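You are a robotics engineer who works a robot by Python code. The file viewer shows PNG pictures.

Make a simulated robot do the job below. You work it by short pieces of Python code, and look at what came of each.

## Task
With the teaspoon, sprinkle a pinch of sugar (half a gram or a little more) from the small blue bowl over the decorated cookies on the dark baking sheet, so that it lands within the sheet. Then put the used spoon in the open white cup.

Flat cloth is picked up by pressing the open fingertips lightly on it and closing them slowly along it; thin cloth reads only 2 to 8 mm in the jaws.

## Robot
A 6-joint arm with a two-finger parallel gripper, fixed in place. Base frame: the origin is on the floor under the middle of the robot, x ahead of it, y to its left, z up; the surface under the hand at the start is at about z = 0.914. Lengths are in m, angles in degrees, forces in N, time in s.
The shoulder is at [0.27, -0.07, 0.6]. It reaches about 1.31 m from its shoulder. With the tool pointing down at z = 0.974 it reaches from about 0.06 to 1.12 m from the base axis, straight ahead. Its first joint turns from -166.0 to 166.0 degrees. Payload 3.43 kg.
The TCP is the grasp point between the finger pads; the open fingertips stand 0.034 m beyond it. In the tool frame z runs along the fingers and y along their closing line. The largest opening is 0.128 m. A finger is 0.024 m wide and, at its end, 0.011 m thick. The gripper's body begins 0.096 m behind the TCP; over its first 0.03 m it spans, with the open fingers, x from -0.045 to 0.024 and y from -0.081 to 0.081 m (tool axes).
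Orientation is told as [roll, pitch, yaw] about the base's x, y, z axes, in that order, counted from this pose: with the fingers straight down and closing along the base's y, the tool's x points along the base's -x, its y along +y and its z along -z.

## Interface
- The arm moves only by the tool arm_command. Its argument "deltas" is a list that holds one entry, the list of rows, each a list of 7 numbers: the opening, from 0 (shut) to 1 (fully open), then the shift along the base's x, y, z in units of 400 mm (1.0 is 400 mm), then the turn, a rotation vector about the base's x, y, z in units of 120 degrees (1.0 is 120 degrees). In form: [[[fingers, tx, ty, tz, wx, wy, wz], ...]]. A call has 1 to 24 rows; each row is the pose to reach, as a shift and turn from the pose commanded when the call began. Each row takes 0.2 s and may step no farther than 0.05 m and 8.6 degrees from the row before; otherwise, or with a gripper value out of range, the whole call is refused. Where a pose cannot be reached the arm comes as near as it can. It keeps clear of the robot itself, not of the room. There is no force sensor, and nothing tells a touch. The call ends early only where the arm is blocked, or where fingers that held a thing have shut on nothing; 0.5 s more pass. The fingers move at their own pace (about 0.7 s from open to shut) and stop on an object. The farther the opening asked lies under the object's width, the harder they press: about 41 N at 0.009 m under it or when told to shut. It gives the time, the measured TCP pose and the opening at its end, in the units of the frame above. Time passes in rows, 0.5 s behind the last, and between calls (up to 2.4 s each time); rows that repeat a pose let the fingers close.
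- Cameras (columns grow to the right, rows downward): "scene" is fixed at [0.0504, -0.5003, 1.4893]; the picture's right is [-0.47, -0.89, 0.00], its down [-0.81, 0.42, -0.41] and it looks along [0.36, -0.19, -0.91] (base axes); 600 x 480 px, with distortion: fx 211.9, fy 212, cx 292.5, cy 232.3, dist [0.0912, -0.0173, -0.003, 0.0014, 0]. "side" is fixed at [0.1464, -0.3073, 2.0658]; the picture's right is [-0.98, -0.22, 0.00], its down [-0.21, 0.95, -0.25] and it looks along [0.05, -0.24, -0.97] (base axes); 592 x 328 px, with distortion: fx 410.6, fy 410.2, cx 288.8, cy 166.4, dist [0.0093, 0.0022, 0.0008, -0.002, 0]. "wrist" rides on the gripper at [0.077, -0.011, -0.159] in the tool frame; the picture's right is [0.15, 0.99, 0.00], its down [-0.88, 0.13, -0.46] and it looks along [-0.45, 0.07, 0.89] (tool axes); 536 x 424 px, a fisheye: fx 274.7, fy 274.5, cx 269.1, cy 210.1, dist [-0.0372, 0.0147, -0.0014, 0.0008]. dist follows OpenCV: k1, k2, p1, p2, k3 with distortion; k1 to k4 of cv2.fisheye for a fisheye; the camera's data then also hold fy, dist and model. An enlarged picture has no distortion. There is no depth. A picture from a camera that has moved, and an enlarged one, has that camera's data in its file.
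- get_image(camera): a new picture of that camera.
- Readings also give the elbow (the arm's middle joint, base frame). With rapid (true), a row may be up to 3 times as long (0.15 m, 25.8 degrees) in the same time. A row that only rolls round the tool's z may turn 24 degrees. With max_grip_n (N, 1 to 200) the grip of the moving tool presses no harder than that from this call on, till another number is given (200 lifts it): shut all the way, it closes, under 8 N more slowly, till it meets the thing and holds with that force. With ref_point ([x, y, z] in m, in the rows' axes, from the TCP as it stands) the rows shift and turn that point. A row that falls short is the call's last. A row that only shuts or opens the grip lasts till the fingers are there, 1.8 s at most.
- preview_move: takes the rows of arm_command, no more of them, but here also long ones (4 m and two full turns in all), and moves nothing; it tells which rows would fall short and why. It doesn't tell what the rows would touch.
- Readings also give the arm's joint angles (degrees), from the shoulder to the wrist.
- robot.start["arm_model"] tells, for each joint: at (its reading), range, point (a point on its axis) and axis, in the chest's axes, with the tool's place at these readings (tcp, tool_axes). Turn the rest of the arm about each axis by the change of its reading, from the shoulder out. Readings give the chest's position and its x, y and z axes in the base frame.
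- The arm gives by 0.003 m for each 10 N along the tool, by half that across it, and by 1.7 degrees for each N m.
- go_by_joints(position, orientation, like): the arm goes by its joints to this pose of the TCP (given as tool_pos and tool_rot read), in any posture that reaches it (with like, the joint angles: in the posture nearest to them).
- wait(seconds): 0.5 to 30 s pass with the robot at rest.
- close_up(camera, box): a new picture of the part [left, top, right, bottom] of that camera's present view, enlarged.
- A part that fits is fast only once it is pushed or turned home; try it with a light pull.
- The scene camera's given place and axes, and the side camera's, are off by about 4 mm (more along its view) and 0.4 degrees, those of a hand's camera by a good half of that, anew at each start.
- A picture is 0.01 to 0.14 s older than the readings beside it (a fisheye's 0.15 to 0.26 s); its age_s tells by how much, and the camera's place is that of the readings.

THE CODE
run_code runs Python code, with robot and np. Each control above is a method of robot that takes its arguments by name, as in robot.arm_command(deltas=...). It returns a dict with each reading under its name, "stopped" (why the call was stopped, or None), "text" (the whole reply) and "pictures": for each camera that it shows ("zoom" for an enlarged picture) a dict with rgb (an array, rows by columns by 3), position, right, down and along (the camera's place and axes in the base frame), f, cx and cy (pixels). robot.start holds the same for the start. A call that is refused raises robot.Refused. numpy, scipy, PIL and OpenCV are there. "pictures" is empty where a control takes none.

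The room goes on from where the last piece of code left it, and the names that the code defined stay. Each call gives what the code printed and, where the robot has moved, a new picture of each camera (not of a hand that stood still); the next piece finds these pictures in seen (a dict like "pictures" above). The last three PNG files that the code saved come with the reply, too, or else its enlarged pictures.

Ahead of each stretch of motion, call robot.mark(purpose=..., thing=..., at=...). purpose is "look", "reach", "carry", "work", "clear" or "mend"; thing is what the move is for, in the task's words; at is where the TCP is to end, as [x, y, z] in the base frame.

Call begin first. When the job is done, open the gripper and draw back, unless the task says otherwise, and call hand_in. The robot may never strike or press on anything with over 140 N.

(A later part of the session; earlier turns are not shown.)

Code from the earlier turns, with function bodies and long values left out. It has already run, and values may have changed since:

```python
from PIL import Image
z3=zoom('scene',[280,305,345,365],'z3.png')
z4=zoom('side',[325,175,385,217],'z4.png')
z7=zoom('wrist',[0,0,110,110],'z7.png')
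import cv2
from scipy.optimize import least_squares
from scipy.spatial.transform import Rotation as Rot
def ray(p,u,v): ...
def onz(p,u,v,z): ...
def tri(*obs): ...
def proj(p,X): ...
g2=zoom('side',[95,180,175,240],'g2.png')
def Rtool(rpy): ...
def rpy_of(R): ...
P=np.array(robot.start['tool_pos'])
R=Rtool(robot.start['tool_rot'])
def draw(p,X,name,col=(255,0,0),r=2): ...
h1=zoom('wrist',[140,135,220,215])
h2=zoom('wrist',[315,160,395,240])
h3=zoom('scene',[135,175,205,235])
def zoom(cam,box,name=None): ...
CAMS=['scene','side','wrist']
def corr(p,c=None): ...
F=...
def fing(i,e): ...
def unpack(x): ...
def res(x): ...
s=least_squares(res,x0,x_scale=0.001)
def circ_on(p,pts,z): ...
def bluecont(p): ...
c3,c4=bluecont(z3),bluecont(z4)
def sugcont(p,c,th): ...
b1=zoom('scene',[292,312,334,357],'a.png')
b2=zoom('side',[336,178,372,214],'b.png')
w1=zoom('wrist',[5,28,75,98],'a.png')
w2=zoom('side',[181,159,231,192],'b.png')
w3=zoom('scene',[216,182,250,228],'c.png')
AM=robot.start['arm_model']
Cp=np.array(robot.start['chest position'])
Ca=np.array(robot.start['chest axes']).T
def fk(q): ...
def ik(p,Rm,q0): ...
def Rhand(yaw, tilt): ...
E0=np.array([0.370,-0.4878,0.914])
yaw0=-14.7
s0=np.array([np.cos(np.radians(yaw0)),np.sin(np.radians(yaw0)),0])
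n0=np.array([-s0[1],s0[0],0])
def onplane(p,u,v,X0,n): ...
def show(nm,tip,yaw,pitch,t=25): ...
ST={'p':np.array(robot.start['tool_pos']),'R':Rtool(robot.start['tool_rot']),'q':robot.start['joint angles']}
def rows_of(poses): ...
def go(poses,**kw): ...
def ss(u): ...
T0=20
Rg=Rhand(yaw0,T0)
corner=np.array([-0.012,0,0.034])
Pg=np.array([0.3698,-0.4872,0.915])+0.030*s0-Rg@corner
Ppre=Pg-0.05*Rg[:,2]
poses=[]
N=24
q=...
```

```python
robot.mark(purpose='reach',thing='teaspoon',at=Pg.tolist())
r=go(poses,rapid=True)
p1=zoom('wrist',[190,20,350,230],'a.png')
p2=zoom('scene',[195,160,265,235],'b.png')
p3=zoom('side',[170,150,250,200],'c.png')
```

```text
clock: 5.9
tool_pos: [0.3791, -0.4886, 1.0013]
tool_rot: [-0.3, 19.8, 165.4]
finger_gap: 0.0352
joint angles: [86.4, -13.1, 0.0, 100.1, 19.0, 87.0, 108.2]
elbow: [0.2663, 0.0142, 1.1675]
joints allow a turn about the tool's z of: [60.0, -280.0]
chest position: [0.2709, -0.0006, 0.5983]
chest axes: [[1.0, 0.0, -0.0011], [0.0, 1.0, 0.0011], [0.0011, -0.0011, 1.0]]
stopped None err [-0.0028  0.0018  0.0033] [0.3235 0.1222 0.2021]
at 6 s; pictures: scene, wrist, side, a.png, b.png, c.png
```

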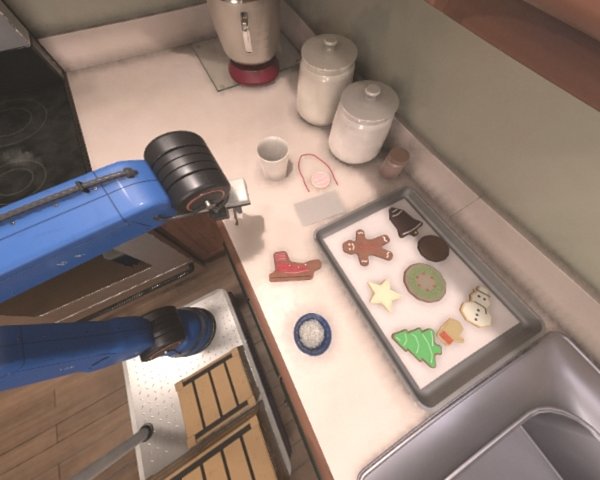

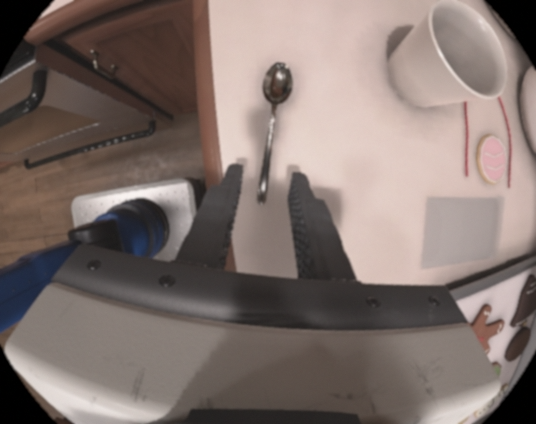

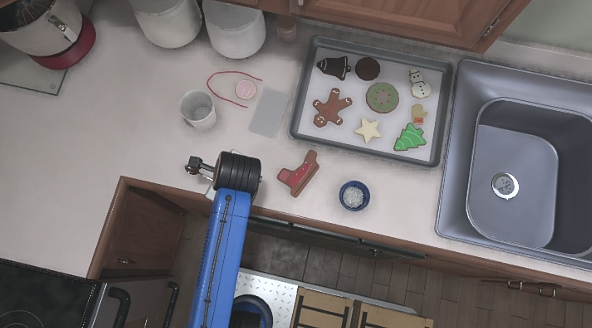

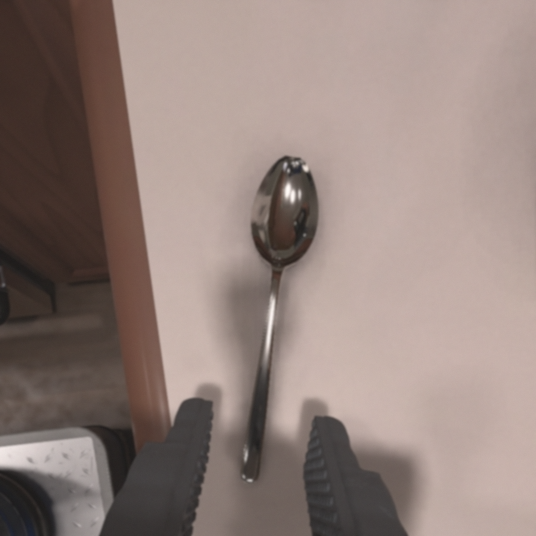

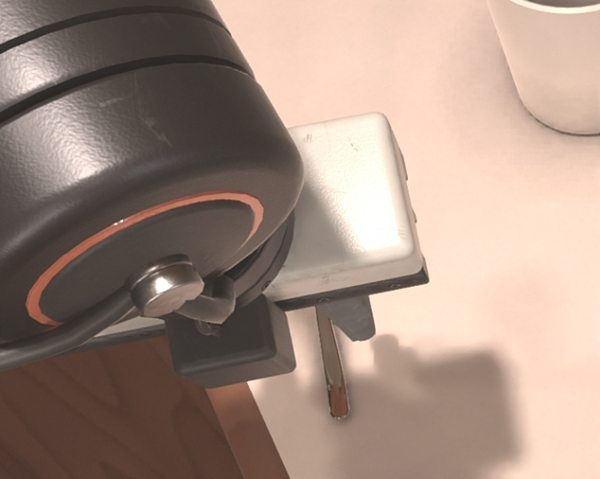

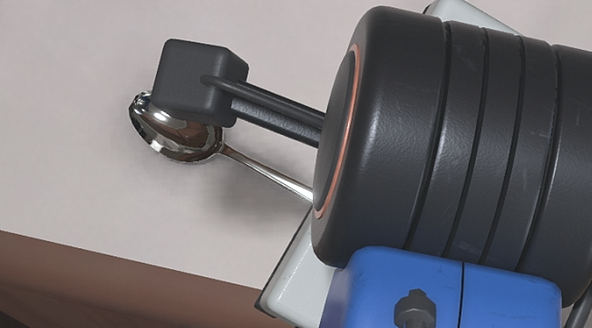

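```python
print(fk(ST['q'])[0],ST['p'],ST['mp'])
Ppre_m,Rpre_m=ST['mp'].copy(),ST['mR'].copy()
print(ST['mR'].T@(p1['position']-ST['mp']),R.T@(h1['position']-P))
p4=zoom('wrist',[410,140,530,280],'a.png')
p5=zoom('wrist',[240,50,316,126],'b.png')
p6=zoom('wrist',[226,145,310,229],'c.png')
Xs=s.x[20:].reshape(-1,3)
print(proj(corr(p4),Xs[:4]));print(proj(corr(p5),Xs[15:17]));print(proj(corr(p6),Xs[17]))
print(proj(corr(p6),[ST['mp']+ST['mR']@[0.012,sy*0.0187,0.034] for sy in (-1,1)]))
```

```text
[ 0.3784 -0.4881  1.0019] [ 0.3819 -0.4904  0.998 ] [ 0.3791 -0.4886  1.0013]
[ 0.077  -0.0114 -0.1579] [ 0.0772 -0.0105 -0.1585]
[[189.9502 180.6785]
 [378.4638 201.3684]
 [ 52.2767 232.7656]
 [ 38.2305 399.103 ]]
[[305.7747 113.232 ]
 [260.7811 410.3397]]
[[243.4415 376.8861]]
[[120.4839 138.498 ]
 [436.0672 182.965 ]]
at 6 s; pictures: a.png, b.png, c.png
```

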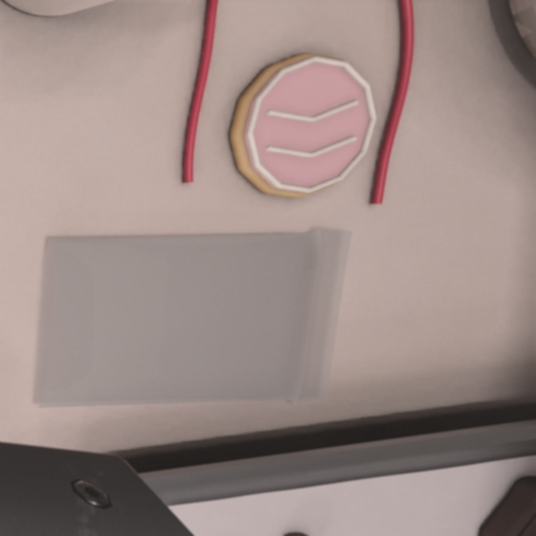

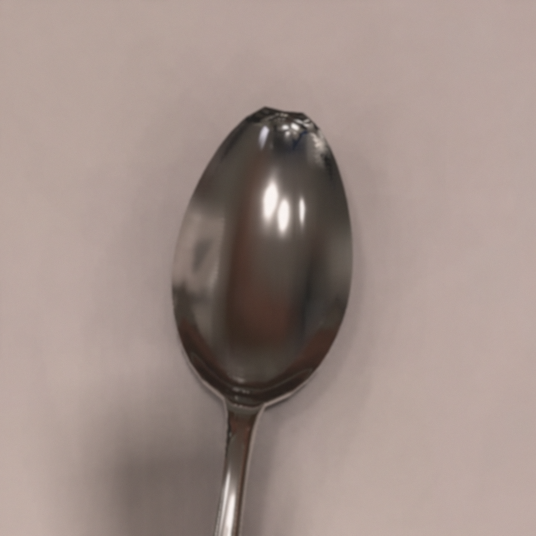

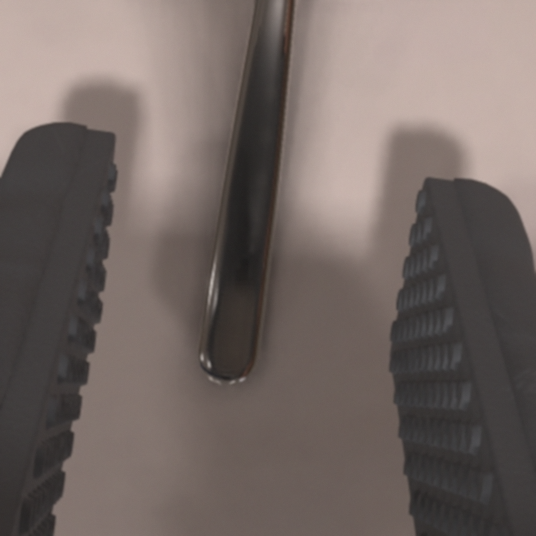

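```python
for p in (z7,h1,h2,w1): p['stop']=0
for p in (p1,p4,p5,p6): p['stop']=1
def camA(p): return np.stack([p['right'],p['down'],p['along']],1)
CT=np.array([0.077,-0.011,-0.1586]);
CR=Rot.from_matrix([R.T@camA(h1),Rpre_m.T@camA(p1)]).mean().as_matrix()
print(Rot.from_matrix((R.T@camA(h1)).T@(Rpre_m.T@camA(p1))).as_rotvec(degrees=True))
def toolof(p):
    Rm=camA(p)@CR.T;return p['position']-Rm@CT,Rm
print(toolof(h1)[0],toolof(p1)[0])
F2=[(list(o),z,sg) for o,z,sg in F]
F2[0][0].append((p4,188,182));F2[1][0].append((p4,376,203));F2[2][0].append((p4,46,236));F2[3][0].append((p4,34,403))
F2[15]=([(w3,273,43),(w2,92,55),(w1,257,492),(p5,285,109)],0.924,0.01)
F2[16]=([(w3,289,168),(w2,226,136),(w1,210,342),(p5,244,405)],0.926,0.01)
F2[17]=([(w3,339,458),(w2,511,288),(p6,227,383)],0.9165,0.001)
FO2=[(h1,0,[.012,-.064,.034],304,181),(h1,0,[-.012,-.064,.034],304,353),(h2,0,[.012,.064,.034],231,161),(h3,0,[.012,-.064,.034],436,156),(h3,0,[.012,.064,.034],114,285),(g2,0,[.012,-.064,.034],411,149),
 (p6,1,[.012,-.0175,.034],115,133),(p6,1,[.012,.0175,.034],426,178)]
TP=[toolof(h1),toolof(p1)]
def res2(x):
    c=unpack(x);e=x[18];dz=x[19];D=x[20:26].reshape(2,3);X=x[26:].reshape(-1,3);r=list(D.ravel()/0.0008)
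    def cc(p):
        q=corr(p,c)
        if p['cam']=='wrist': q['position']=q['position']+D[p['stop']]
        return q
    for k in CAMS:
        sg=0.55 if k=='wrist' else 1
        r+=list(c[k][:3]/(sg*np.array([.003,.003,.005])))+list(c[k][3:]/(sg*np.radians(.3)))
    r+=[(e-0.001)/0.0007,dz/0.001]
    for (obs,z,sg),Xi in zip(F2,X):
        r.append((Xi[2]-z-dz)/sg)
        for p,u,v in obs: r+=list((proj(cc(p),Xi)[0]-[u,v])/(2.5 if p['cam']=='wrist' else 1.3))
    for p,i,t,u,v in FO2:
        t=np.array(t);t[1]+=np.sign(t[1])*e
        r+=list((proj(cc(p),TP[i][0]+D[i]+TP[i][1]@t)[0]-[u,v])/2.5)
    return np.array(r)
s2=least_squares(res2,np.r_[s.x[:20],np.zeros(6),s.x[20:]],x_scale=0.001)
CAL=unpack(s2.x);print(CAL,s2.x[18:26],s2.cost);X2=s2.x[26:].reshape(-1,3);print(X2[[0,2,4,15,16,17]]);print(np.round(s2.fun[-45:],1))
print('tool now',TP[1][0]+s2.x[23:26], 'yaw',np.degrees(np.arctan2(*(X2[15]-X2[17])[[1,0]])))
```

```text
[0.1341 0.0043 0.1477]
[ 0.5717 -0.3259  0.9266] [ 0.3796 -0.4883  1.0006]
{'scene': array([ 0.0016, -0.0015,  0.0011, -0.0057,  0.0041,  0.0009]), 'side': array([-0.0003,  0.0008, -0.0009, -0.003 , -0.0042, -0.004 ]), 'wrist': array([ 0.0018,  0.0011,  0.0021, -0.0014,  0.0001, -0.0002])} [ 0.0009  0.0001 -0.0002  0.0007  0.0003  0.0002 -0.0006 -0.0003] 40.31881108516371
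[[ 0.3759 -0.7363  0.9162]
 [ 0.3587 -0.6685  0.9155]
 [ 0.6803 -0.4531  0.914 ]
 [ 0.5051 -0.5215  0.924 ]
 [ 0.4599 -0.5088  0.927 ]
 [ 0.3699 -0.4859  0.9159]]
[ 0.7  0.2 -0.9  0.4 -0.   1.9  0.8 -1.9  3.6 -2.3  0.8  1.7 -0.3  0.1
 -0.8 -1.6 -0.3 -1.9  2.4 -1.5 -0.5  1.9 -0.6 -0.5 -0.9  2.  -0.7 -1.2
 -0.8 -0.2  0.2  0.   1.  -0.2 -0.4  0.1  0.3  0.1  0.5  0.4 -1.   0.
  0.1  0.1 -0.2]
tool now [ 0.3798 -0.4889  1.0003] yaw -14.761459204091341
at 6 s; pictures: none, as the robot has not moved
```

```python
pt,Rt=TP[1]
e_=onz(corr(p6),227,383,0.916);n_=onz(corr(p5),244,405,0.927);t_=onz(corr(p5),285,109,0.924)
print([Rt.T@(a-pt) for a in (e_,n_,t_)],e_,n_,t_)
d_=(t_-e_);d_[2]=0;d_/=np.linalg.norm(d_)
tgt=np.r_[(e_+0.030*d_)[:2],0.9146]-Rt@corner
dl=tgt-pt;print(dl,d_,Rt[:,1]@d_)
pa=ST['p'].copy()
poses=[(0.27,pa+dl*ss(i/7),Rg) for i in range(1,8)]+[(0.27,pa+dl,Rg),(0.0,pa+dl,Rg)]
robot.mark(purpose='reach',thing='teaspoon',at=tgt.tolist())
r=go(poses)
q1=zoom('wrist',[226,135,310,219],'a.png')
q2=zoom('wrist',[200,10,370,220],'b.png')
q3=zoom('scene',[215,195,260,235],'c.png')
```

```text
[array([-0.0387,  0.0005,  0.076 ]), array([ 0.0534, -0.0004,  0.0976]), array([ 0.0956, -0.0002,  0.116 ])] [ 0.3694 -0.4857  0.916 ] [ 0.4605 -0.5085  0.927 ] [ 0.505  -0.5203  0.924 ]
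[ 0.0185 -0.005  -0.05  ] [ 0.969  -0.2469  0.    ] -0.004742353947564494
clock: 8.3
tool_pos: [0.3996, -0.4943, 0.9511]
tool_rot: [0.0, 19.7, 165.4]
finger_gap: 0.0
joint angles: [83.4, -13.0, 0.0, 105.8, 18.6, 80.3, 109.1]
elbow: [0.2607, 0.0132, 1.169]
joints allow a turn about the tool's z of: [60.0, -280.0]
chest position: [0.2708, -0.0007, 0.5983]
chest axes: [[1.0, 0.0, -0.001], [0.0, 1.0, 0.0012], [0.001, -0.0012, 1.0]]
stopped None err [-0.0009  0.001   0.003 ] [0.0759 0.2902 0.1   ]
at 8 s; pictures: scene, wrist, side, a.png, b.png, c.png
```

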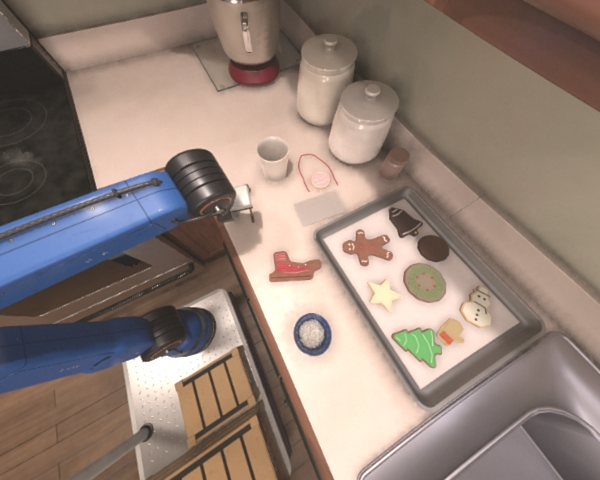

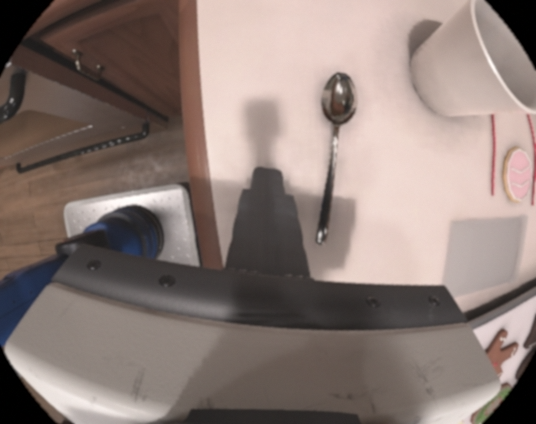

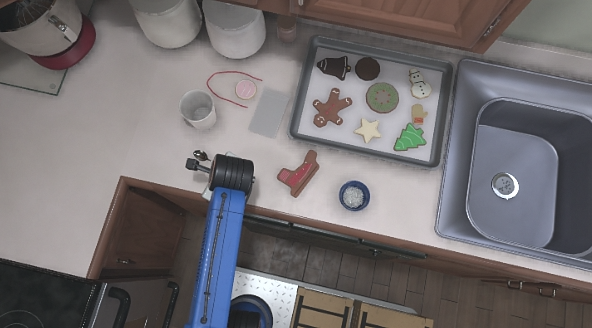

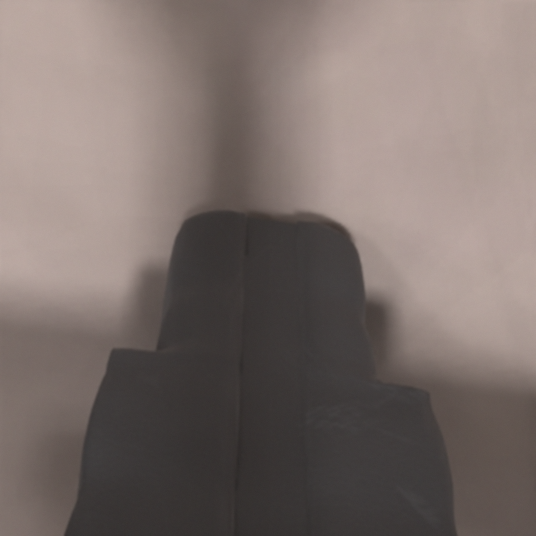

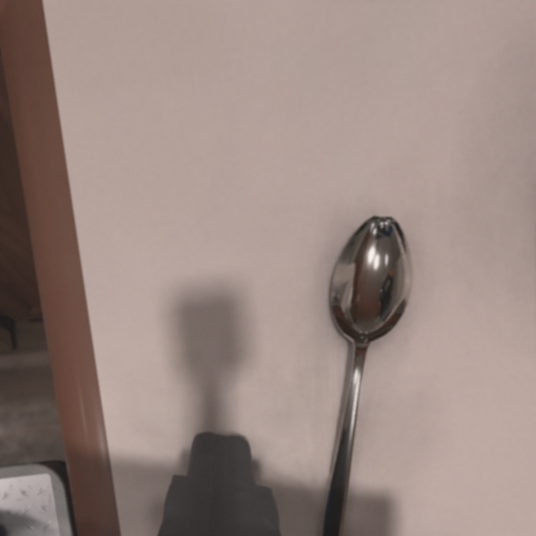

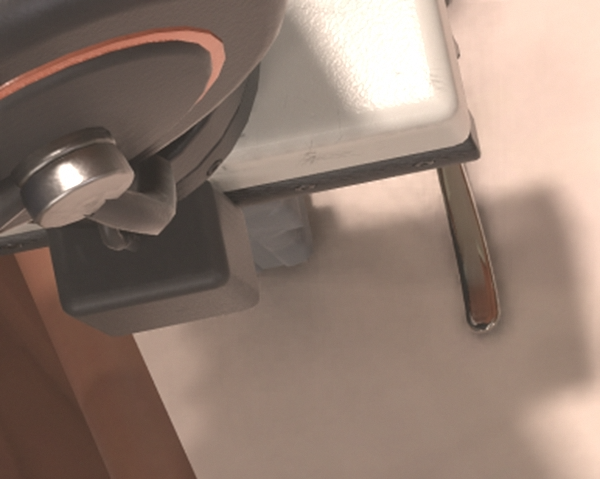

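```python
u1=zoom('wrist',[300,60,376,136],'a.png')
u2=zoom('wrist',[285,180,361,256],'b.png')
u3=zoom('wrist',[430,160,536,300],'c.png')
print(toolof(u1), proj(corr(u3),X2[:4]))
```

```text
(array([ 0.3973, -0.4923,  0.951 ]), array([[ 0.9111, -0.2507,  0.3275],
       [-0.2364, -0.9681, -0.0837],
       [ 0.3381, -0.0011, -0.9411]])) [[230.176  153.0446]
 [448.7778 176.5094]
 [ 65.4809 215.0269]
 [ 45.6889 408.3867]]
at 8 s; pictures: a.png, b.png, c.png
```

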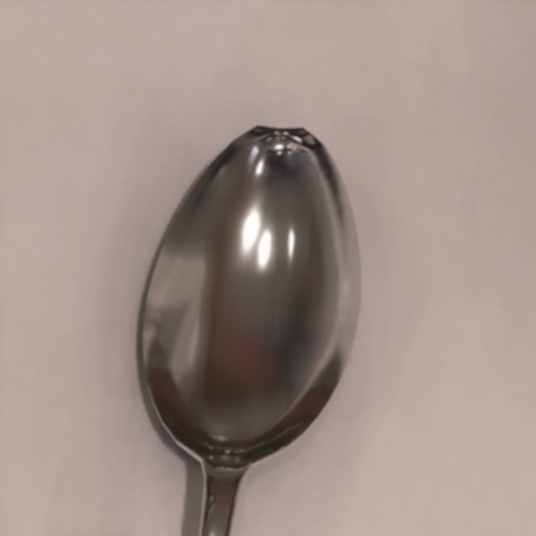

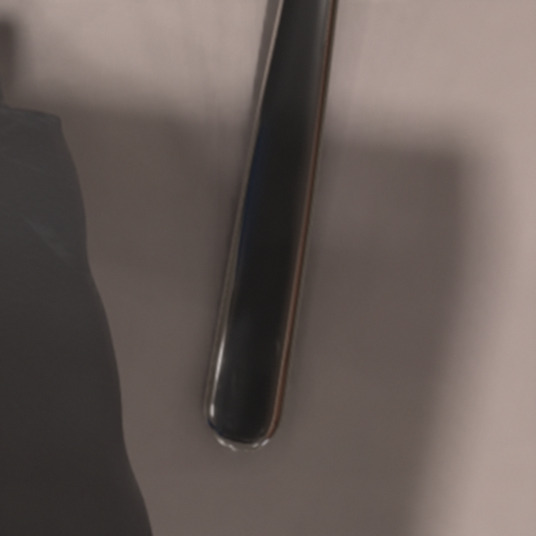

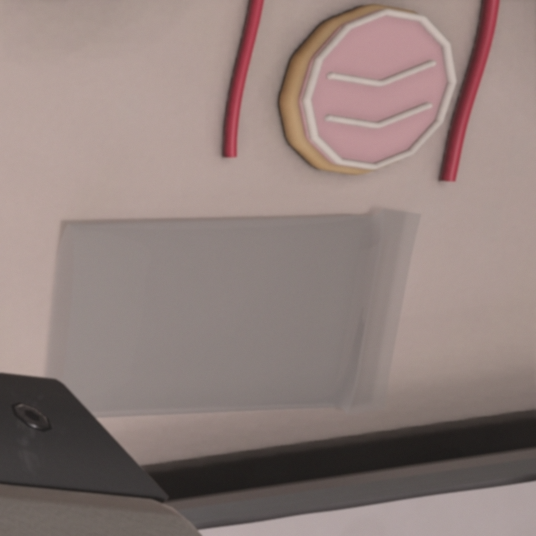

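```python
pt,Rt=toolof(u1)
e_=onz(corr(u2),240,449,0.916);n_=onz(corr(u1),227,465,0.927);t_=onz(corr(u1),281,127,0.924)
print([Rt.T@(a-pt) for a in (e_,n_,t_)],e_,n_,t_,np.linalg.norm(t_-e_))
print(onz(corr(q3),484,331,0.916))
d_=(t_-e_);d_[2]=0;d_/=np.linalg.norm(d_);print(np.degrees(np.arctan2(d_[1],d_[0])),np.degrees(Rt[:,1]@d_))
print('corner',pt+Rt@corner,fk(ST['q'])[0])
v1=zoom('scene',[222,205,250,228]);draw(corr(v1),[pt+Rt@corner,np.r_[(pt+Rt@corner)[:2],0.914]],'a.png',r=1)
```

```text
[array([-0.0413,  0.0499,  0.0223]), array([0.0513, 0.0462, 0.0439]), array([0.093 , 0.0467, 0.062 ])] [ 0.3544 -0.5328  0.916 ] [ 0.4469 -0.5528  0.927 ] [ 0.4907 -0.5647  0.924 ] 0.14015619005122934
[ 0.3577 -0.5329  0.916 ]
-13.190409551506239 -1.3259083915621752
corner [ 0.3975 -0.4923  0.9149] [ 0.3987 -0.4929  0.9524]
at 8 s; pictures: a.png
```

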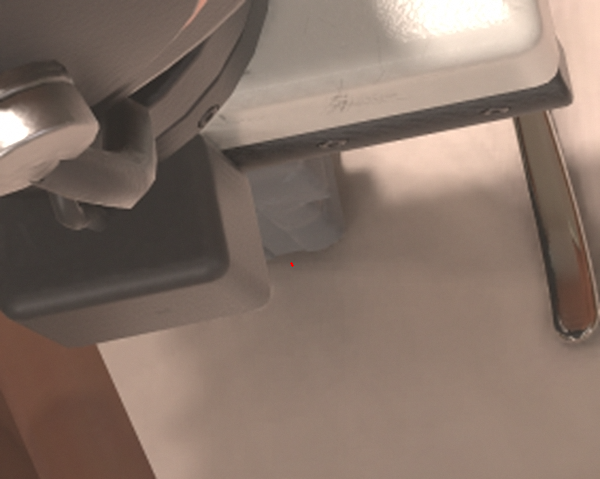

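```python
yaw1=yaw0+1.3
Rg=Rhand(yaw1,T0)
tgt=np.r_[(e_+0.030*d_)[:2],0.9144]-Rt@corner
dl=tgt-pt;pa=ST['p'].copy();print(dl)
poses=[];N=11
for i in range(1,N+1):
    u=i/N;w=ss((u-0.08)/0.62)
    p=pa+dl*w+[0,0,0.03*(ss(u/0.33)-ss((u-0.5)/0.5))]
    poses.append((0.27*ss((u-0.1)/0.35),p,Rhand(yaw0+1.3*w,T0)))
robot.mark(purpose='mend',thing='teaspoon',at=tgt.tolist())
r=go(poses)
u1=zoom('wrist',[240,50,316,126],'a.png')
u2=zoom('wrist',[215,150,315,250],'b.png')
u3=zoom('scene',[225,195,270,235],'c.png')
```

```text
[-0.0139 -0.0473 -0.0005]
clock: 10.8
tool_pos: [0.3855, -0.5409, 0.9501]
tool_rot: [-0.2, 19.7, 166.4]
finger_gap: 0.0338
joint angles: [85.9, -8.3, 0.0, 101.7, 19.0, 81.1, 105.6]
elbow: [0.2665, -0.0321, 1.1717]
joints allow a turn about the tool's z of: [60.0, -270.0]
chest position: [0.2709, -0.0007, 0.5983]
chest axes: [[1.0, 0.0, -0.0011], [0.0001, 1.0, 0.0012], [0.0011, -0.0012, 1.0]]
stopped None err [-0.0011  0.0017  0.0026] [ 0.253   0.2478 -0.1321]
at 11 s; pictures: scene, wrist, side, a.png, b.png, c.png
```

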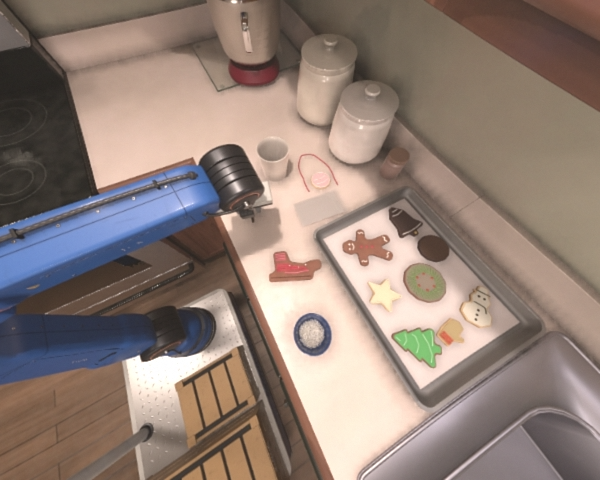

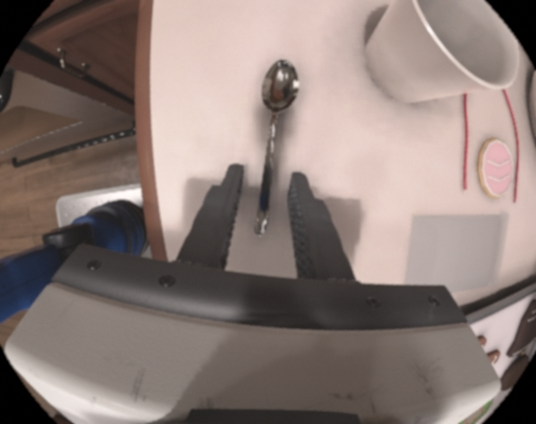

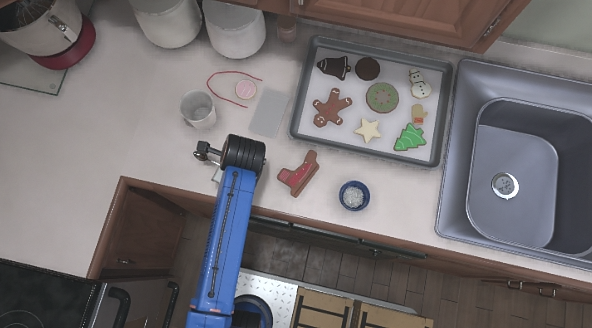

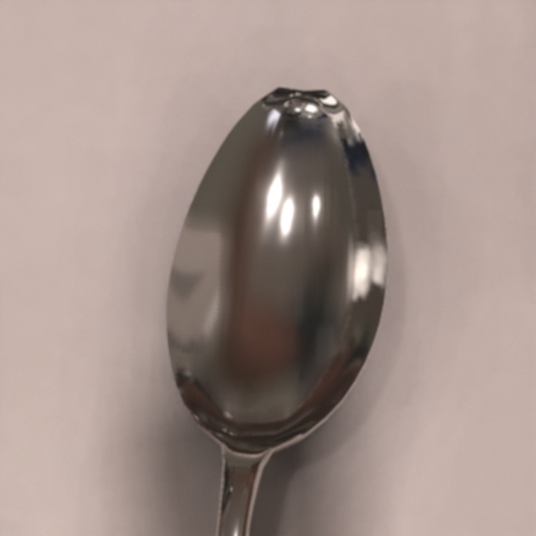

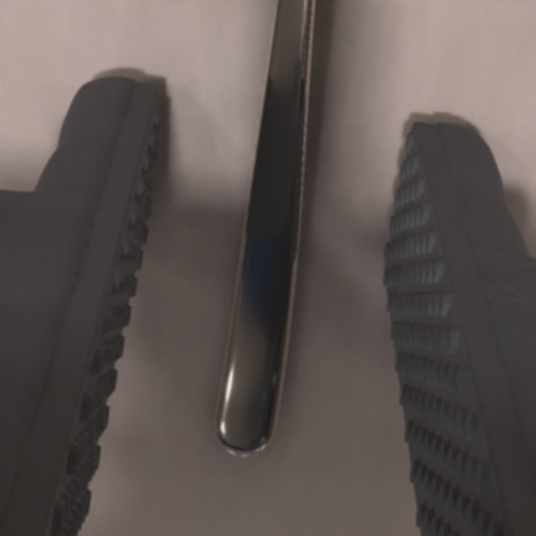

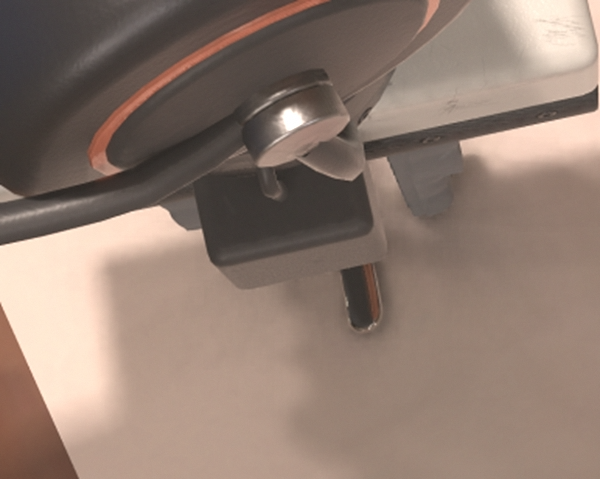

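```python
pt,Rt=toolof(u1);Rgrasp=Rt.copy();Pgrasp=pt.copy()
e_=onz(corr(u2),242,457,0.916);n_=onz(corr(u1),247,450,0.927);t_=onz(corr(u1),301,90,0.924)
print([Rt.T@(a-pt) for a in (e_,n_,t_)],np.linalg.norm(t_-e_))
robot.mark(purpose='reach',thing='teaspoon',at=ST['mp'].tolist())
r=go([(0.0,ST['p'],ST['R'])],max_grip_n=40)
y1=zoom('wrist',[240,50,316,126],'a.png')
y2=zoom('wrist',[215,120,315,220],'b.png')
y3=zoom('scene',[225,195,270,235],'c.png')
```

```text
[array([-0.0396,  0.0008,  0.023 ]), array([ 0.0527, -0.001 ,  0.0444]), array([ 0.094 , -0.0003,  0.0623])] 0.1392368003012517
clock: 11.5
tool_pos: [0.3848, -0.5407, 0.9497]
tool_rot: [-0.3, 19.7, 166.4]
finger_gap: 0.0065
joint angles: [85.9, -8.2, 0.0, 101.6, 19.0, 81.1, 105.6]
elbow: [0.2678, -0.0312, 1.1757]
joints allow a turn about the tool's z of: [60.0, -270.0]
chest position: [0.2708, -0.0008, 0.5983]
chest axes: [[1.0, -0.0001, -0.0011], [0.0001, 1.0, 0.0014], [0.0011, -0.0014, 1.0]]
stopped None err [-0.0018  0.0019  0.0022] [ 0.3444  0.2258 -0.0981]
at 12 s; pictures: scene, wrist, side, a.png, b.png, c.png
```

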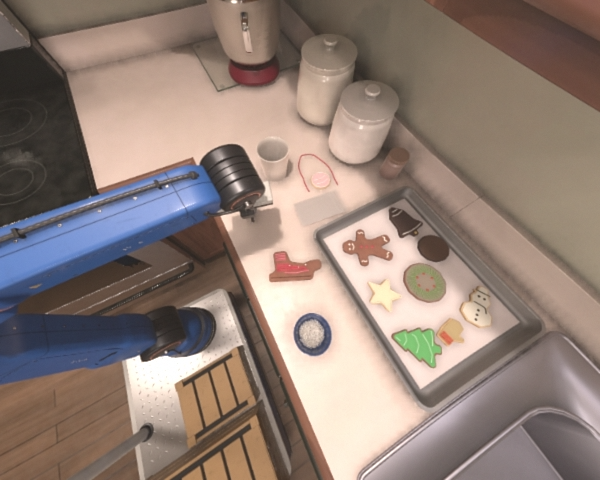

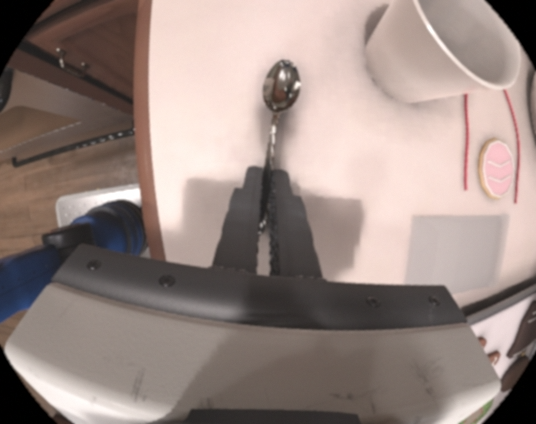

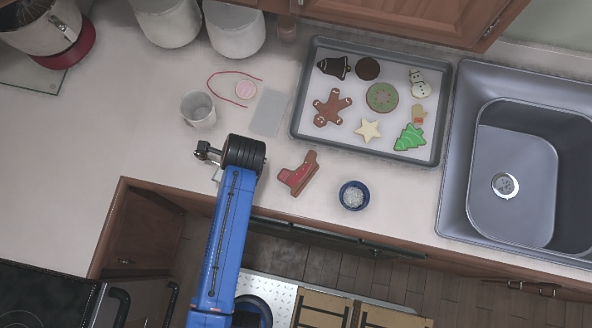

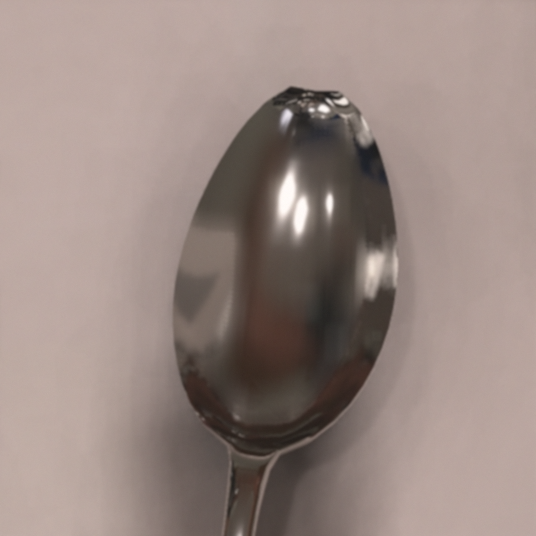

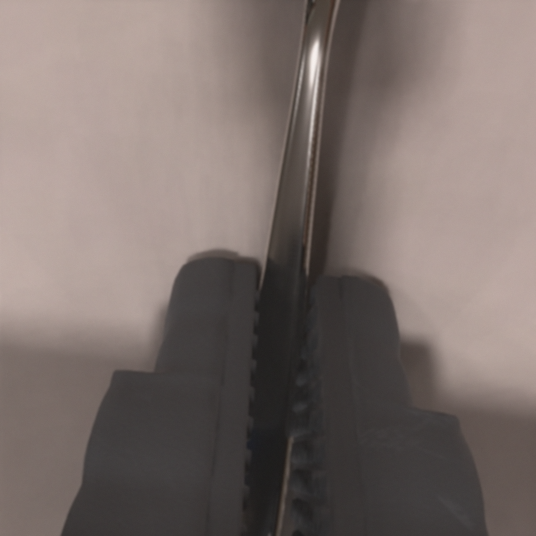

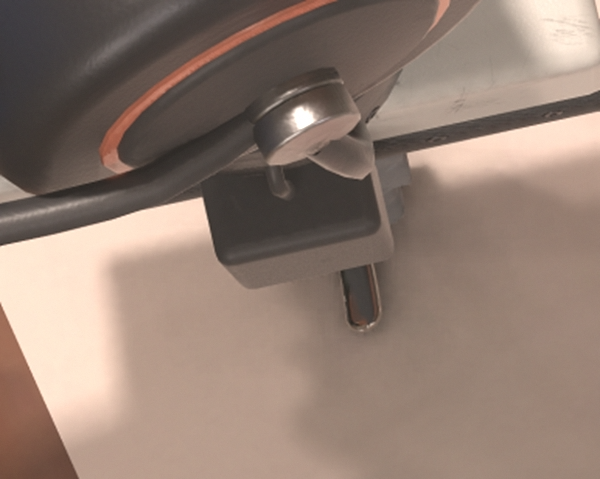

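```python
TIP=Rgrasp.T@(onz(corr(u1),315,90,0.924)-Pgrasp);NECK=Rgrasp.T@(onz(corr(u1),253,453,0.927)-Pgrasp);print(TIP,NECK)
OFF=np.array([-0.0019,0.0019,0.0028])   # measured minus commanded
B=np.array([0.018,-0.5385,0.947])
pa=ST['p'].copy();pm=np.array([0.20,-0.515,1.015])-OFF;Rm_=Rhand(-28,0)
wc=dict(seen['wrist']);wc['position']=pm+Rm_@CT;wc['right'],wc['down'],wc['along']=(Rm_@CR).T
print(proj(wc,[B+[.043*np.cos(a),.043*np.sin(a),0] for a in np.arange(0,6.28,0.785)]).round())
poses=[];N=12
for i in range(1,N+1):
    u=i/N;w=ss((u-0.12)/0.88)
    p=pa+(pm-pa)*w;p[2]=pa[2]+(pm[2]-pa[2])*ss(u/0.7)
    Rm=Rhand(yaw1+(-28-yaw1)*w,T0*(1-w));poses.append((0,p,Rm));print(p+OFF+Rm@TIP)
```

```text
[0.0942 0.0015 0.0624] [ 0.0525 -0.0002  0.0443]
[[330. 281.]
 [306. 296.]
 [303. 314.]
 [318. 325.]
 [342. 325.]
 [363. 312.]
 [370. 294.]
 [357. 281.]]
[ 0.4912 -0.5676  0.9265]
[ 0.4896 -0.5676  0.9329]
[ 0.4794 -0.5676  0.9405]
[ 0.4614 -0.5674  0.9483]
[ 0.4376 -0.5671  0.9554]
[ 0.4099 -0.5665  0.9608]
[ 0.3804 -0.5656  0.9637]
[ 0.3513 -0.5644  0.9631]
[ 0.3246 -0.5631  0.9592]
[ 0.3027 -0.5619  0.9557]
[ 0.2879 -0.5609  0.9535]
[ 0.2825 -0.5605  0.9526]
at 12 s; pictures: none, as the robot has not moved
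```

```python
pm=np.array([0.125,-0.475,1.03])-OFF;Rm_=Rhand(-35,-5)
wc['position']=pm+Rm_@CT;wc['right'],wc['down'],wc['along']=(Rm_@CR).T
uv=proj(wc,[B+[.043*np.cos(a),.043*np.sin(a),0] for a in np.arange(0,6.28,0.785)]).round();print(uv.T, wc['position'])
```

```text
[[356. 332. 330. 348. 375. 396. 402. 386.]
 [191. 212. 238. 252. 250. 233. 208. 190.]] [ 0.2074 -0.5198  1.1785]
at 12 s; pictures: none, as the robot has not moved
```

```python
poses=[];N=13
for i in range(1,N+1):
    u=i/N;w=ss((u-0.12)/0.88)
    p=pa+(pm-pa)*w;p[2]=pa[2]+(pm[2]-pa[2])*ss(u/0.75)
    poses.append((0,p,Rhand(yaw1+(-35-yaw1)*w,T0-25*w)))
robot.mark(purpose='carry',thing='teaspoon',at=[-0.033,-0.502,1.06])
r=go(poses)
m1=zoom('wrist',[240,50,316,126],'a.png')
m2=zoom('wrist',[320,175,412,267],'b.png')
print(proj(corr(m1),ST['mp']+ST['mR']@TIP))
uv=proj(robot.start['pictures']['scene'],ST['mp']+ST['mR']@NECK)[0]
m3=zoom('scene',[uv[0]-35,uv[1]-30,uv[0]+35,uv[1]+30],'c.png')
```

```text
clock: 14.6
tool_pos: [0.1257, -0.4757, 1.0267]
tool_rot: [0.0, -5.3, 144.9]
finger_gap: 0.0064
joint angles: [106.9, -8.7, 0.0, 91.4, -5.0, 98.8, 107.4]
elbow: [0.284, -0.0286, 1.175]
joints allow a turn about the tool's z of: [60.0, -280.0]
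chest position: [0.2708, -0.0007, 0.5983]
chest axes: [[1.0, 0.0, -0.001], [0.0, 1.0, 0.0014], [0.001, -0.0014, 1.0]]
stopped None err [-0.0012  0.0012 -0.0005] [ 0.1723  0.2456 -0.1   ]
[[324.937   81.6291]]
at 15 s; pictures: scene, wrist, side, a.png, b.png, c.png
```

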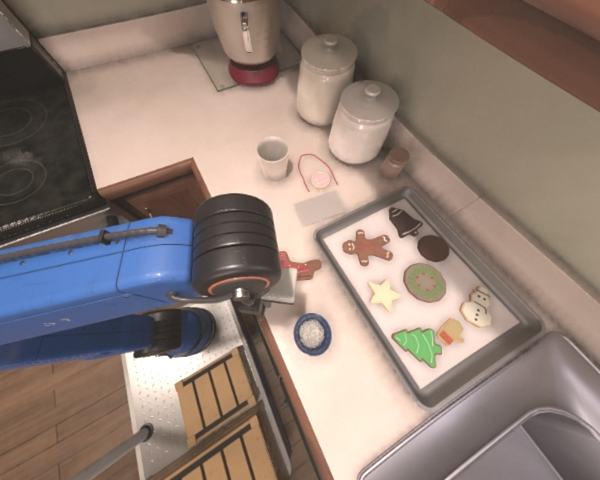

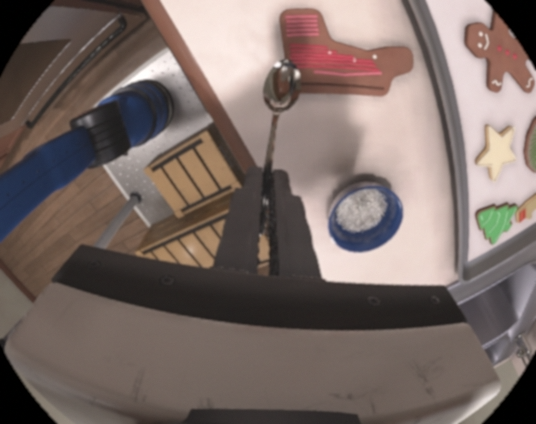

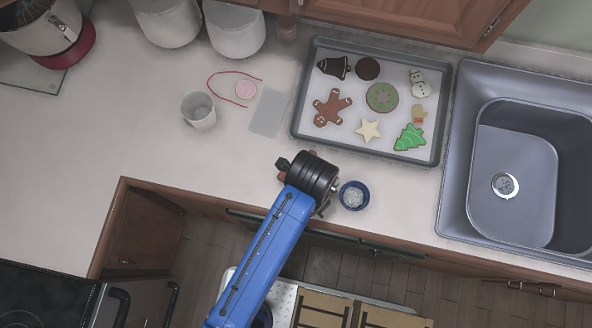

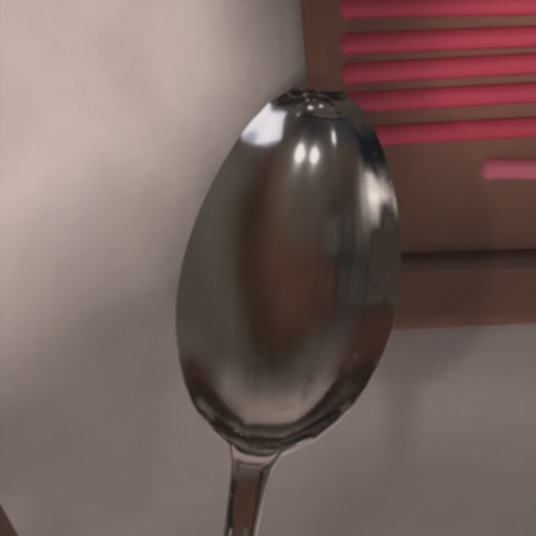

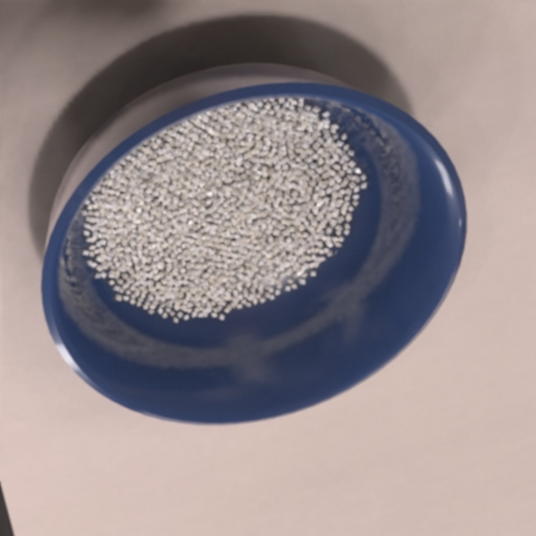

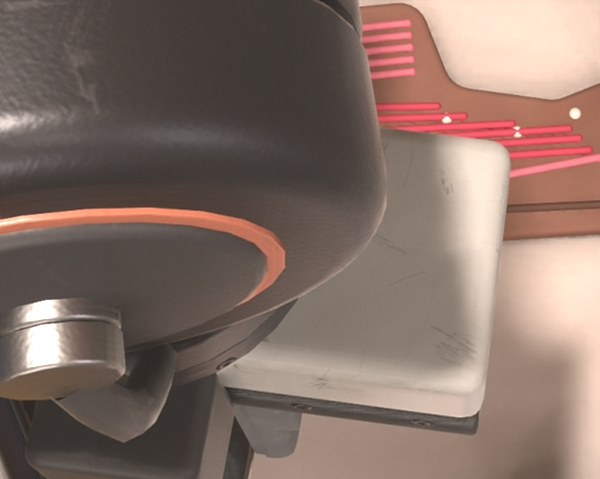

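```python
print(fk(ST['q'])[0],toolof(m2)[0],ST['mp'],ST['p'])
m4=zoom('wrist',[275,0,415,110],'c.png')
print(proj(corr(m4),X2[5]))
cm=bluecont(m2)
for z in (0.942,0.945,0.948,0.951): print(z,circ_on(z3,c3,z)[0],circ_on(z4,c4,z)[0],circ_on(m2,cm,z))
def ortho(p,z,c=(0.018,-0.538),h=0.05,n=500):
    xs=np.linspace(-h,h,n);X,Y=np.meshgrid(c[0]+xs,c[1]-xs)
    uv=proj(corr(p),np.stack([X.ravel(),Y.ravel(),np.full(n*n,z)],1)).astype(np.float32).reshape(n,n,2)
    return cv2.remap(p['rgb'],uv[...,0],uv[...,1],cv2.INTER_CUBIC)
Image.fromarray(np.hstack([ortho(p,0.921) for p in (b1,b2,m2)])).save('a.png')
m5=zoom('wrist',[335,182,391,238],'b.png')
```

```text
[ 0.1249 -0.4742  1.0289] [ 0.1255 -0.4743  1.0286] [ 0.1257 -0.4757  1.0267] [ 0.1269 -0.4769  1.0272]
[[308.054  322.5342]]
0.942 [ 0.018  -0.5386  0.0434] [ 0.0172 -0.5396  0.0434] (array([ 0.0099, -0.5378,  0.0444]), np.float64(0.00011664948798035832))
0.945 [ 0.0182 -0.5384  0.0431] [ 0.0175 -0.539   0.0433] (array([ 0.0124, -0.5375,  0.0438]), np.float64(0.00011516336014525057))
0.948 [ 0.0183 -0.5382  0.0429] [ 0.0179 -0.5384  0.0432] (array([ 0.0148, -0.5373,  0.0432]), np.float64(0.00011367739452140963))
0.951 [ 0.0185 -0.538   0.0427] [ 0.0182 -0.5377  0.0431] (array([ 0.0173, -0.537 ,  0.0427]), np.float64(0.00011219158708872651))
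at 15 s; pictures: c.png, a.png, b.png
```

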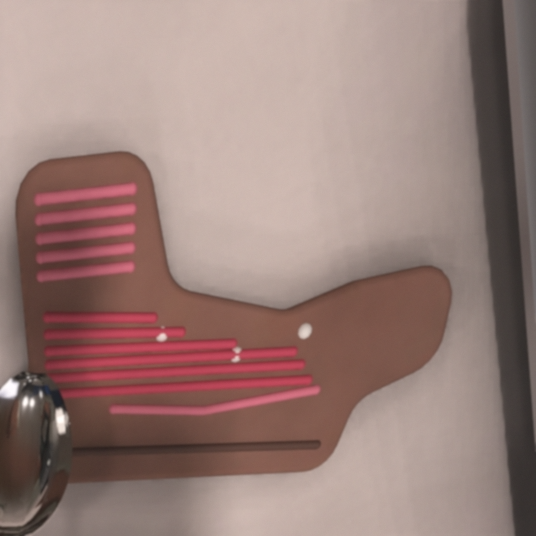

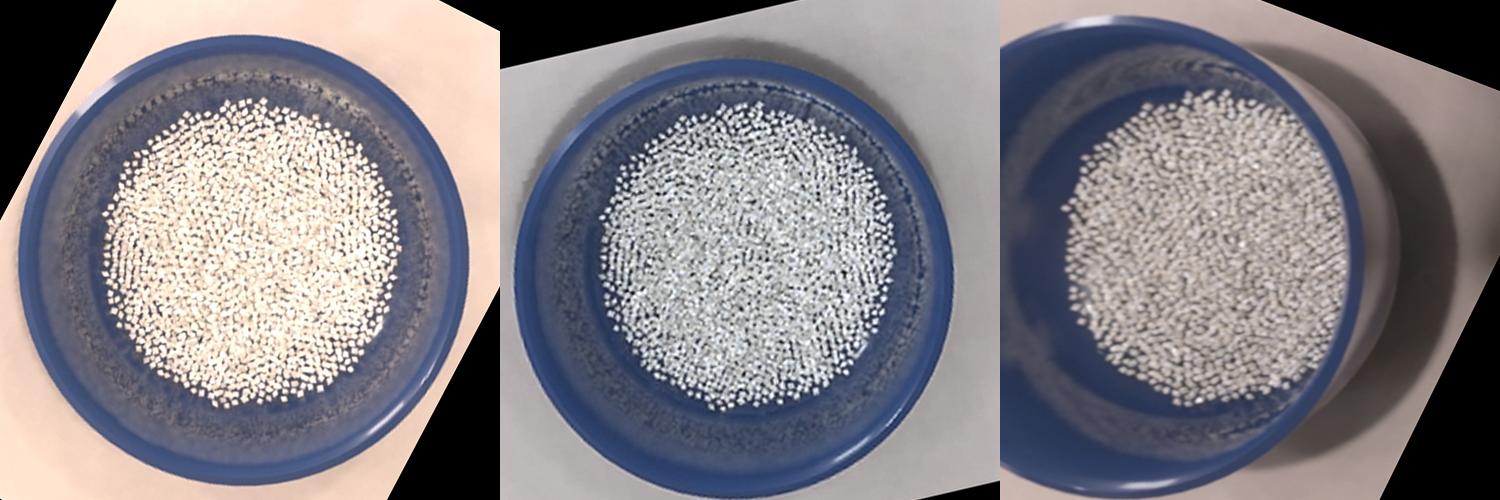

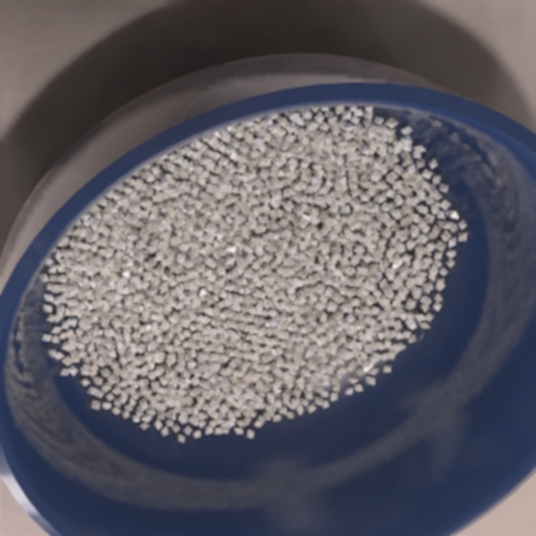

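```python
def hp(im):
    g=im[...,1].astype(np.float32);g=cv2.GaussianBlur(g,(0,0),1.0)-cv2.GaussianBlur(g,(0,0),6);return g
zs=np.arange(0.922,0.942,0.0004);best=None
Ab=[hp(ortho(b1,z,h=0.035,n=350)) for z in zs]
for dy in (0.0006,0.0009,0.0012,0.0015):
    S=[]
    for z,a in zip(zs,Ab):
        b=hp(ortho(m5,z,c=(0.018,-0.538+dy),h=0.035,n=350))
        G=lambda x:cv2.GaussianBlur(x,(0,0),18)
        S.append(G(a*b)/np.sqrt(G(a*a)*G(b*b)+1e-6))
    S=np.array(S);sc=S.max(0)[60:290,60:250].mean();print(dy,sc)
    if best is None or sc>best[0]: best=(sc,S)
S=best[1];print(np.round((zs[S.argmax(0)][25::30,25::30]-0.9)*1000,1));print(np.round(S.max(0)[25::30,25::30],2))
gz=zoom('wrist',[362,196,388,222],'a.png');print(gz['f'])
gs=zoom('scene',[306,316,322,329],'b.png');print(gs['f'])
# outer silhouette of the bowl
o,d=ray(corr(m2),215,66)
for z in np.arange(0.914,0.935,0.004): X=o+d*(z-o[2])/d[2];print(round(z,3),np.linalg.norm(X[:2]-[0.018,-0.537]))
```

```text
0.0006 0.12854052
0.0009 0.19669975
0.0012 0.23629418
0.0015 0.16617739
[[35.6 36.8 31.6 31.2 31.2 31.2 31.2 31.2 31.6 34.4 22.4]
 [36.  31.6 31.6 31.2 30.8 30.8 30.8 31.2 31.6 36.  22. ]
 [31.2 31.2 31.6 31.2 30.8 31.2 31.6 31.6 31.6 34.4 37.2]
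 [31.2 31.2 31.6 31.6 28.4 31.2 31.6 31.6 32.  38.  37.6]
 [30.8 30.8 31.6 31.6 37.2 28.8 31.2 31.2 31.6 37.6 37.6]
 [30.8 30.8 32.8 23.2 26.  29.2 28.8 30.4 30.8 31.2 37.2]
 [30.8 30.8 30.4 28.8 31.2 31.2 30.4 30.4 31.2 31.2 35.6]
 [30.8 31.2 31.2 30.8 30.8 31.2 30.8 30.8 30.8 35.2 35.2]
 [31.2 31.2 31.2 31.2 30.4 30.8 31.2 31.2 30.8 30.8 25.6]
 [31.2 31.2 31.2 31.2 30.8 30.8 30.8 31.2 31.2 31.2 31.2]
 [30.8 30.8 31.2 31.2 31.2 30.8 30.8 31.2 31.2 23.2 23.6]]
[[0.66 0.23 0.45 0.49 0.51 0.5  0.45 0.33 0.32 0.16 0.08]
 [0.3  0.55 0.5  0.35 0.43 0.38 0.33 0.25 0.26 0.18 0.1 ]
 [0.53 0.53 0.38 0.17 0.21 0.25 0.24 0.25 0.15 0.17 0.18]
 [0.59 0.44 0.26 0.19 0.12 0.19 0.33 0.29 0.2  0.16 0.25]
 [0.54 0.32 0.16 0.21 0.17 0.14 0.22 0.26 0.14 0.19 0.27]
 [0.52 0.22 0.12 0.26 0.18 0.13 0.13 0.18 0.23 0.13 0.13]
 [0.61 0.34 0.14 0.16 0.2  0.23 0.16 0.22 0.27 0.15 0.17]
 [0.63 0.38 0.19 0.2  0.18 0.21 0.21 0.24 0.26 0.17 0.21]
 [0.56 0.42 0.38 0.29 0.2  0.19 0.27 0.33 0.37 0.29 0.18]
 [0.24 0.58 0.61 0.47 0.35 0.32 0.42 0.51 0.53 0.43 0.14]
 [0.06 0.18 0.58 0.59 0.51 0.47 0.59 0.59 0.55 0.18 0.21]]
1999.5
3487.4
0.914 0.02705404900482181
0.918 0.029155196413559074
0.922 0.03131246345149983
0.926 0.03351501508309699
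0.93 0.0357544834079493
0.934 0.03802434628825096
at 15 s; pictures: a.png, b.png
```

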